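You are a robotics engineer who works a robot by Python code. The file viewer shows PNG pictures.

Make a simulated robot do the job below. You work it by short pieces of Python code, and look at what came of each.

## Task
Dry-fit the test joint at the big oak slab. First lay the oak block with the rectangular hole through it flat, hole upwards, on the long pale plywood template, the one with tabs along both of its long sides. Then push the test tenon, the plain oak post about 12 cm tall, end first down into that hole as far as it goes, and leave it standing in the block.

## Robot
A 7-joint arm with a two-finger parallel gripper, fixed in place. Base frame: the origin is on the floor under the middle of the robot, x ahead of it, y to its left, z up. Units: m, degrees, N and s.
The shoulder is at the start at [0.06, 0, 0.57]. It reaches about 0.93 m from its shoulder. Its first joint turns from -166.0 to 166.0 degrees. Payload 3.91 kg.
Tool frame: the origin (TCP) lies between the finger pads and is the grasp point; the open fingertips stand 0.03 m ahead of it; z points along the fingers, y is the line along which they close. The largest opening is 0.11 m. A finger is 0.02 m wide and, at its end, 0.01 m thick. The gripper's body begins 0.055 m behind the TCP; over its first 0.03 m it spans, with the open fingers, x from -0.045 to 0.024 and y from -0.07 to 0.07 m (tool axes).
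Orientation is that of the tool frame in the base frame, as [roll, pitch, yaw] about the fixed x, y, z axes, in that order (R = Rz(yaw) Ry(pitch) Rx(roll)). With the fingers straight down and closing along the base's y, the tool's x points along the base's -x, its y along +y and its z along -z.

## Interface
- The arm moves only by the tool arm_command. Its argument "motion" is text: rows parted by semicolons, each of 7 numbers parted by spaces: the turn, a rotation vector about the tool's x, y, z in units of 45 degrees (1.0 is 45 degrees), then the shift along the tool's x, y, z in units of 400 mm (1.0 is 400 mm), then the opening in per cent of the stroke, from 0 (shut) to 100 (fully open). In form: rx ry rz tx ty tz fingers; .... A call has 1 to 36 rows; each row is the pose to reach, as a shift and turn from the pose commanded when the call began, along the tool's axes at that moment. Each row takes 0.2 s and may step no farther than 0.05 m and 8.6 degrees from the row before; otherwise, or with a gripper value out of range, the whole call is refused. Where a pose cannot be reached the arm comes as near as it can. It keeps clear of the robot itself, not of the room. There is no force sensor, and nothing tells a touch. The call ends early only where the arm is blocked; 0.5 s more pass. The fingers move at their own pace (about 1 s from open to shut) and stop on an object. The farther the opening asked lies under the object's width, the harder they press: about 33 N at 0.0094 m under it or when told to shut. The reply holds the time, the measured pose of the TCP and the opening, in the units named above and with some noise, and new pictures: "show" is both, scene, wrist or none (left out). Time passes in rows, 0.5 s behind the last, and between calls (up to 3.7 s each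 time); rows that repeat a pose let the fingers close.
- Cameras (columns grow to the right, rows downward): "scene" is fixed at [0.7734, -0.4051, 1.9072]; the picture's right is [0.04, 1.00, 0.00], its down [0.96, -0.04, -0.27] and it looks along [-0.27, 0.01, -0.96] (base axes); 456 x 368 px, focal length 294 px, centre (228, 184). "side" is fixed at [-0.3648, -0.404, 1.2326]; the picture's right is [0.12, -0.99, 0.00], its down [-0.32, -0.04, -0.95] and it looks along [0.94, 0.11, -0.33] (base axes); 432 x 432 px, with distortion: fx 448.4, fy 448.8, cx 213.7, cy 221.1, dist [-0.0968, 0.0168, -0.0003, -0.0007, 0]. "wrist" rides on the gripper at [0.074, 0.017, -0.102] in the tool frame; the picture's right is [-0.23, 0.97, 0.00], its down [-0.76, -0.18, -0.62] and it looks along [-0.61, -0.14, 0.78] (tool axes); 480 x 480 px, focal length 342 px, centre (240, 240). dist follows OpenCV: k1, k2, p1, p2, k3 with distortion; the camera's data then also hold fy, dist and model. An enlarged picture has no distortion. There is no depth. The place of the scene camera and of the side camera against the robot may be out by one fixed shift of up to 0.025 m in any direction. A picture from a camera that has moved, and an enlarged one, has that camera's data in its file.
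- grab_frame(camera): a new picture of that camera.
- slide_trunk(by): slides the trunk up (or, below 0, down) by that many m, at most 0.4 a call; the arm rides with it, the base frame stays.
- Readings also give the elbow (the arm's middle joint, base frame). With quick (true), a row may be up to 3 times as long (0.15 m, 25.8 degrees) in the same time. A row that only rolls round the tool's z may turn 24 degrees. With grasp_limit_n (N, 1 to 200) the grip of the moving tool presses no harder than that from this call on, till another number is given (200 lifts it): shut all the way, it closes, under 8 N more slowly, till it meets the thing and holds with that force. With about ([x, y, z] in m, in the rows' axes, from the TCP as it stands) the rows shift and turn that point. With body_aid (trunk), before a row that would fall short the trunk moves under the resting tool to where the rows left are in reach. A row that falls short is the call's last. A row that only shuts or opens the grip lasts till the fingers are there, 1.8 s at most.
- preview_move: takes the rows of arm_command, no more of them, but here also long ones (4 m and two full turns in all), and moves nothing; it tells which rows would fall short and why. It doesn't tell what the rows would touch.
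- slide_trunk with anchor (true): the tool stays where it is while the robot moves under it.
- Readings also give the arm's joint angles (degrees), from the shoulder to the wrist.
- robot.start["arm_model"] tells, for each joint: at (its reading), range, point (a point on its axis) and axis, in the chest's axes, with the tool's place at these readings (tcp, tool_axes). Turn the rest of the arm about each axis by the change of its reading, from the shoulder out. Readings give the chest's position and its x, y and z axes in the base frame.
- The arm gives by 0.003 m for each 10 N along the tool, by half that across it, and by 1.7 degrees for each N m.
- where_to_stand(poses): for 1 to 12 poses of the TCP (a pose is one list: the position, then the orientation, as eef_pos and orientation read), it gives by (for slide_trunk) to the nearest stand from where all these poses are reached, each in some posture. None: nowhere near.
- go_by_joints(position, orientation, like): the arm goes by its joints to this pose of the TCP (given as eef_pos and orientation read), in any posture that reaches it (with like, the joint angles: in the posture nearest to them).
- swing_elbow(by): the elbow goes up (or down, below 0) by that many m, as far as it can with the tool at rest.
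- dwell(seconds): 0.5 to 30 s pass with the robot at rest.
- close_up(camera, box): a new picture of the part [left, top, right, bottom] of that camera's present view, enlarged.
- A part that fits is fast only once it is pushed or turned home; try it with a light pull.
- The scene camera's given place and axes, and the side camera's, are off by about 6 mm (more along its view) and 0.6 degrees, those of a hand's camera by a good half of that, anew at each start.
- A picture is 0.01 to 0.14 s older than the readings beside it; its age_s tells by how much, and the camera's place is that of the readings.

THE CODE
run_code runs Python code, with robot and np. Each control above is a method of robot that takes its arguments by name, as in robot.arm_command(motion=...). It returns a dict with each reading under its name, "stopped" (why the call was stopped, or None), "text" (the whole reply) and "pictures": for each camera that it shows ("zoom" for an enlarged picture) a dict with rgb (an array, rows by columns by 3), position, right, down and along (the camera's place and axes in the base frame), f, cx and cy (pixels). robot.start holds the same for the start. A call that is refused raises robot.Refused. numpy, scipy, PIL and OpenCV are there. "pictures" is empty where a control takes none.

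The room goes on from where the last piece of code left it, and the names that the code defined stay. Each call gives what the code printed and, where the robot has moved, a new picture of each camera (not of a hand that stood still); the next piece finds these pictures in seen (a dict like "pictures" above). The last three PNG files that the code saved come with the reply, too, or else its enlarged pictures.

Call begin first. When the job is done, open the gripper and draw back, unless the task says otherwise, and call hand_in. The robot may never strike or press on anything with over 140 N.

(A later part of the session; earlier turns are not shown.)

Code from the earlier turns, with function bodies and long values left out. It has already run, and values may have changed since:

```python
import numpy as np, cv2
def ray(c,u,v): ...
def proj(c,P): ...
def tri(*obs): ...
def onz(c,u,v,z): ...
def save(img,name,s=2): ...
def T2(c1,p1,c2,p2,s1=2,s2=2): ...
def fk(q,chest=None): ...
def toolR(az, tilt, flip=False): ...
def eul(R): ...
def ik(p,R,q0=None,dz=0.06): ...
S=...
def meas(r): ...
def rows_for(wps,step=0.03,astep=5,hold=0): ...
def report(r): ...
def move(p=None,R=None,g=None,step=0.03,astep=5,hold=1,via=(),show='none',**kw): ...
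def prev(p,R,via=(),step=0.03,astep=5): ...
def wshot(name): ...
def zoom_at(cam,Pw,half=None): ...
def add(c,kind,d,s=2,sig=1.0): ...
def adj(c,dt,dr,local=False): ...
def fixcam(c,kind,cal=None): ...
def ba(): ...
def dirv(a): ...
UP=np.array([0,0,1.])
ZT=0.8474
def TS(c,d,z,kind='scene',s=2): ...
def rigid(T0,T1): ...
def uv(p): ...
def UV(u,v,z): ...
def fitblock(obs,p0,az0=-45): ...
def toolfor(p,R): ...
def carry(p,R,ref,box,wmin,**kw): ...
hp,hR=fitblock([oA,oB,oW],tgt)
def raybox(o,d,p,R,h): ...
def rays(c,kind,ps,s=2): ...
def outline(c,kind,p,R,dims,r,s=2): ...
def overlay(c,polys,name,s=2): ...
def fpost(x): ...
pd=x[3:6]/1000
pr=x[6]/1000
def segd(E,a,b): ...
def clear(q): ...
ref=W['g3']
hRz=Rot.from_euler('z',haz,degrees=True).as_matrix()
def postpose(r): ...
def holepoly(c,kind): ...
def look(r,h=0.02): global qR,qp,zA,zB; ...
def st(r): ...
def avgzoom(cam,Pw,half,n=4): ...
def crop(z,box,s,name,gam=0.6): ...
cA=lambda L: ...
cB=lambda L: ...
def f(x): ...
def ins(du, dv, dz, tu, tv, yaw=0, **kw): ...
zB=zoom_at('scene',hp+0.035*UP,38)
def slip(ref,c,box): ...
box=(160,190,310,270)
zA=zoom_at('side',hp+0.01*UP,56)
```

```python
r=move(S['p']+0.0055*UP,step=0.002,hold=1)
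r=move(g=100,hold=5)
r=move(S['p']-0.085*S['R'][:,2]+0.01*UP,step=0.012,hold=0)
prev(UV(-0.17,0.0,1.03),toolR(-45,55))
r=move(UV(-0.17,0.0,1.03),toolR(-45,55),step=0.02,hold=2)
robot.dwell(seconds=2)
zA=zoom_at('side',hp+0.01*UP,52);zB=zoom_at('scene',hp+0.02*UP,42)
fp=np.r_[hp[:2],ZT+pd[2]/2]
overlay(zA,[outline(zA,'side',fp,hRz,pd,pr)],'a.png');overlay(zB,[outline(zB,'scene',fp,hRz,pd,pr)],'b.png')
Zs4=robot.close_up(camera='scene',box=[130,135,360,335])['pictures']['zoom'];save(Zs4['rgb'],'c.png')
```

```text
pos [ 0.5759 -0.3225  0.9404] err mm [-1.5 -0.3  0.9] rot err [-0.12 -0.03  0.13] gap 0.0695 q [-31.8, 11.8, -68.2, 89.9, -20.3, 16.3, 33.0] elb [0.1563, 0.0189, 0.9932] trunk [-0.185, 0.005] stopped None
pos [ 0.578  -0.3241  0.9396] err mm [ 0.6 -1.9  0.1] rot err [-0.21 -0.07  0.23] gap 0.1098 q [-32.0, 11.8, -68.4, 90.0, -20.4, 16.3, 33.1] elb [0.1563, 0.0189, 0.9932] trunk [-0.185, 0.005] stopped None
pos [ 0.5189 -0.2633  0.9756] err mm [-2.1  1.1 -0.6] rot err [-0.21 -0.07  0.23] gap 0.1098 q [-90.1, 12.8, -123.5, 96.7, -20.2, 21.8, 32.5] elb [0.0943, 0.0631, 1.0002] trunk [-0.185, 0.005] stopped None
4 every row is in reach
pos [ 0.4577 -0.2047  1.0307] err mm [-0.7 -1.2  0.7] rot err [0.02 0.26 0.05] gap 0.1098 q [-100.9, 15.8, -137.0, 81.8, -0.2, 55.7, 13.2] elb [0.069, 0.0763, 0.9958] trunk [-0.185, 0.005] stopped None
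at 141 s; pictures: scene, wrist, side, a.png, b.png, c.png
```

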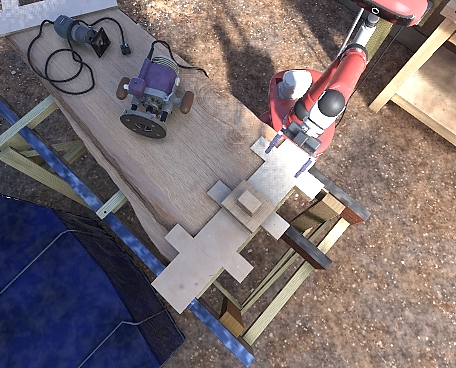

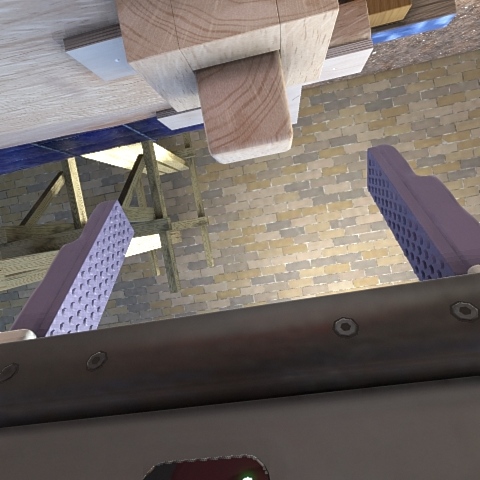

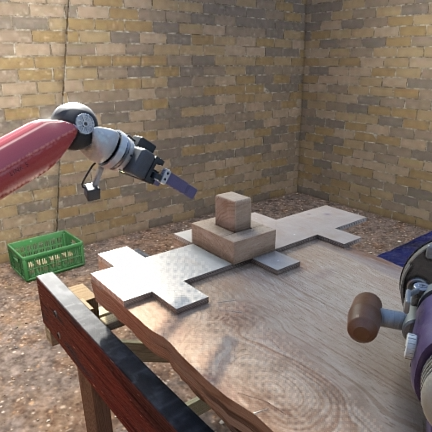

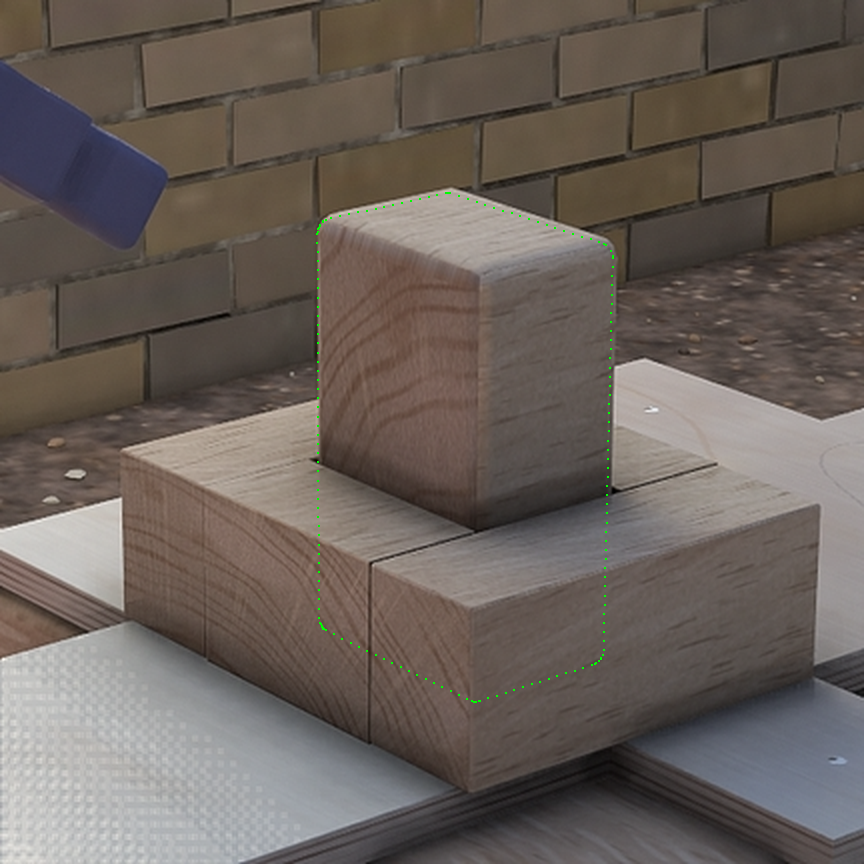

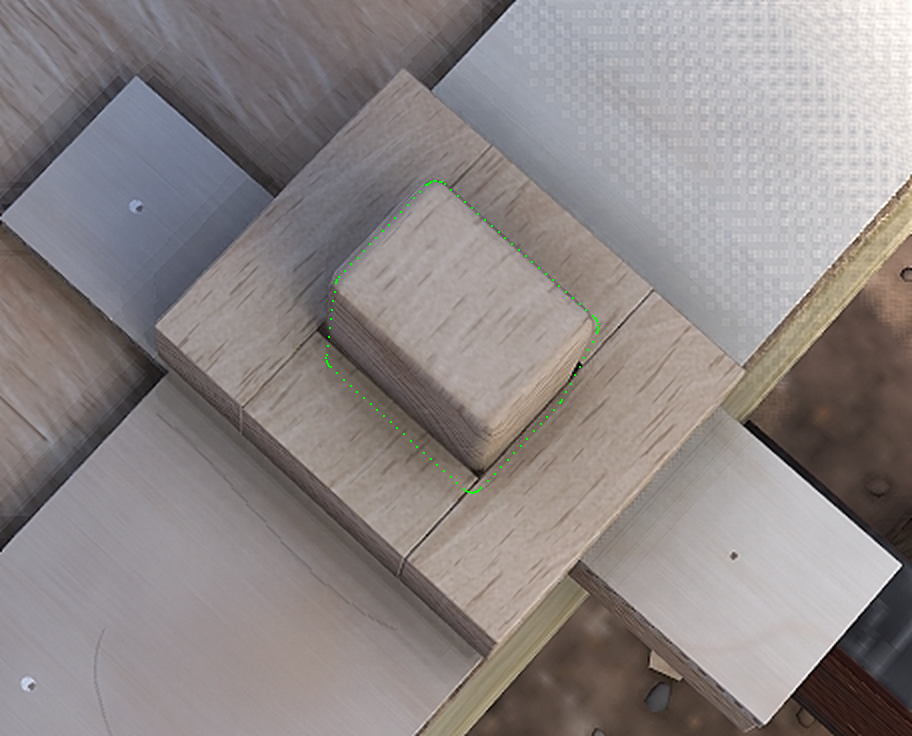

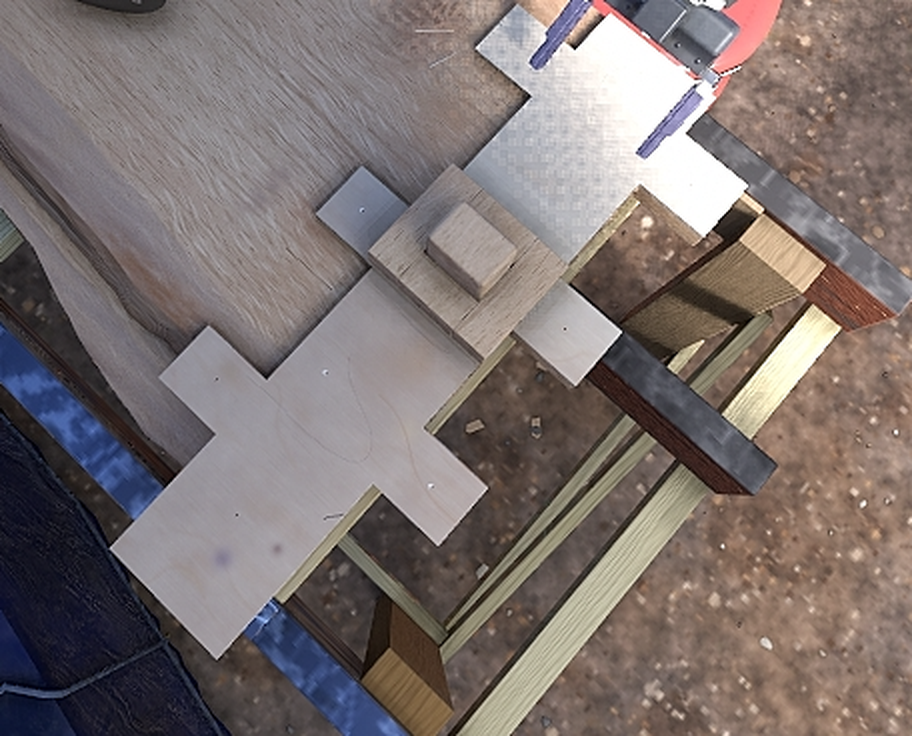

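```python
out=[]
for cam in('scene','side'):
    a=robot.start['pictures'][cam]['rgb'];b=robot.grab_frame(camera=cam)['pictures'][cam]['rgb']
    d=np.clip(np.abs(cv2.GaussianBlur(a,(0,0),1).astype(int)-cv2.GaussianBlur(b,(0,0),1))*3,0,255).astype(np.uint8)
    save(np.concatenate([a,b,d],1),cam+'_d.png',1)
```

```text
at 141 s; pictures: scene_d.png, side_d.png
```

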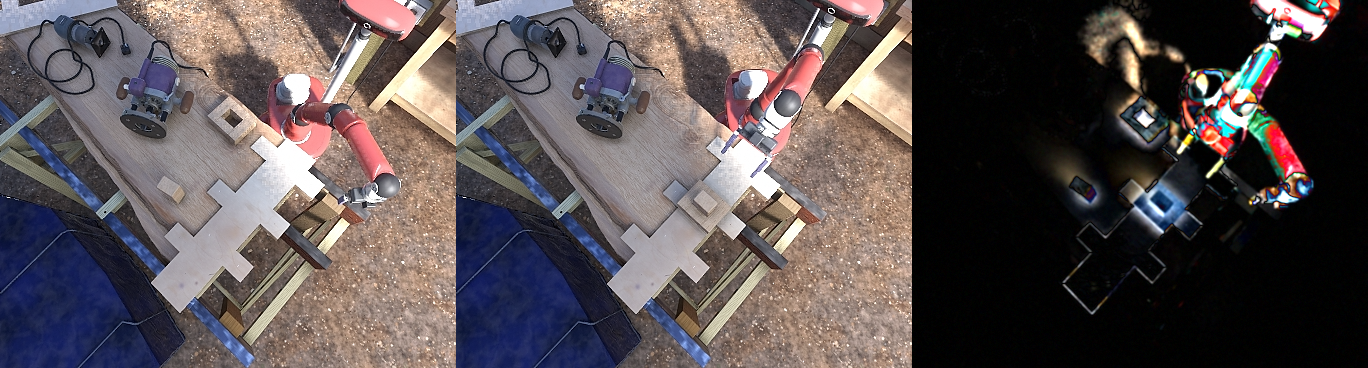

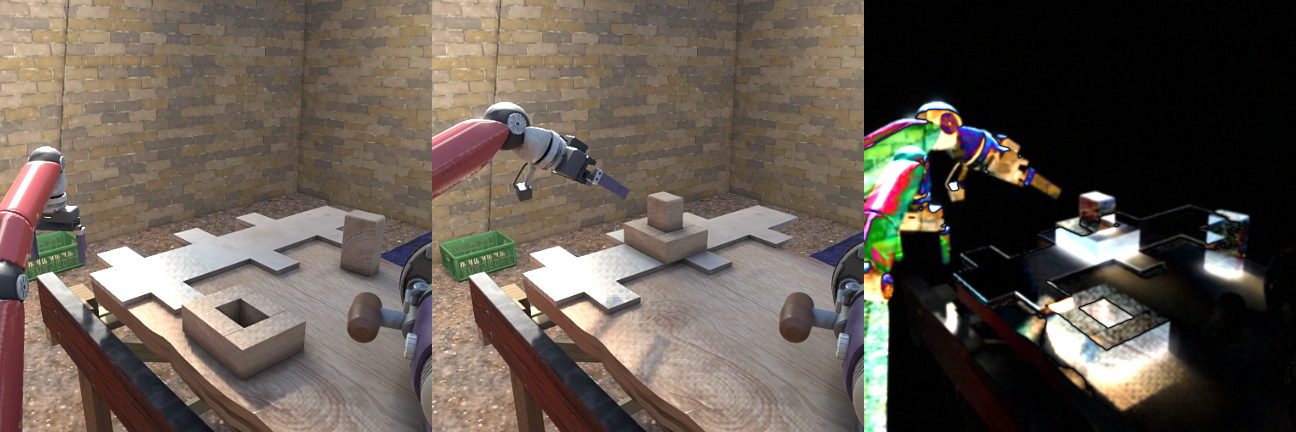

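Request:
hand_in()

```text
Handed in.
```

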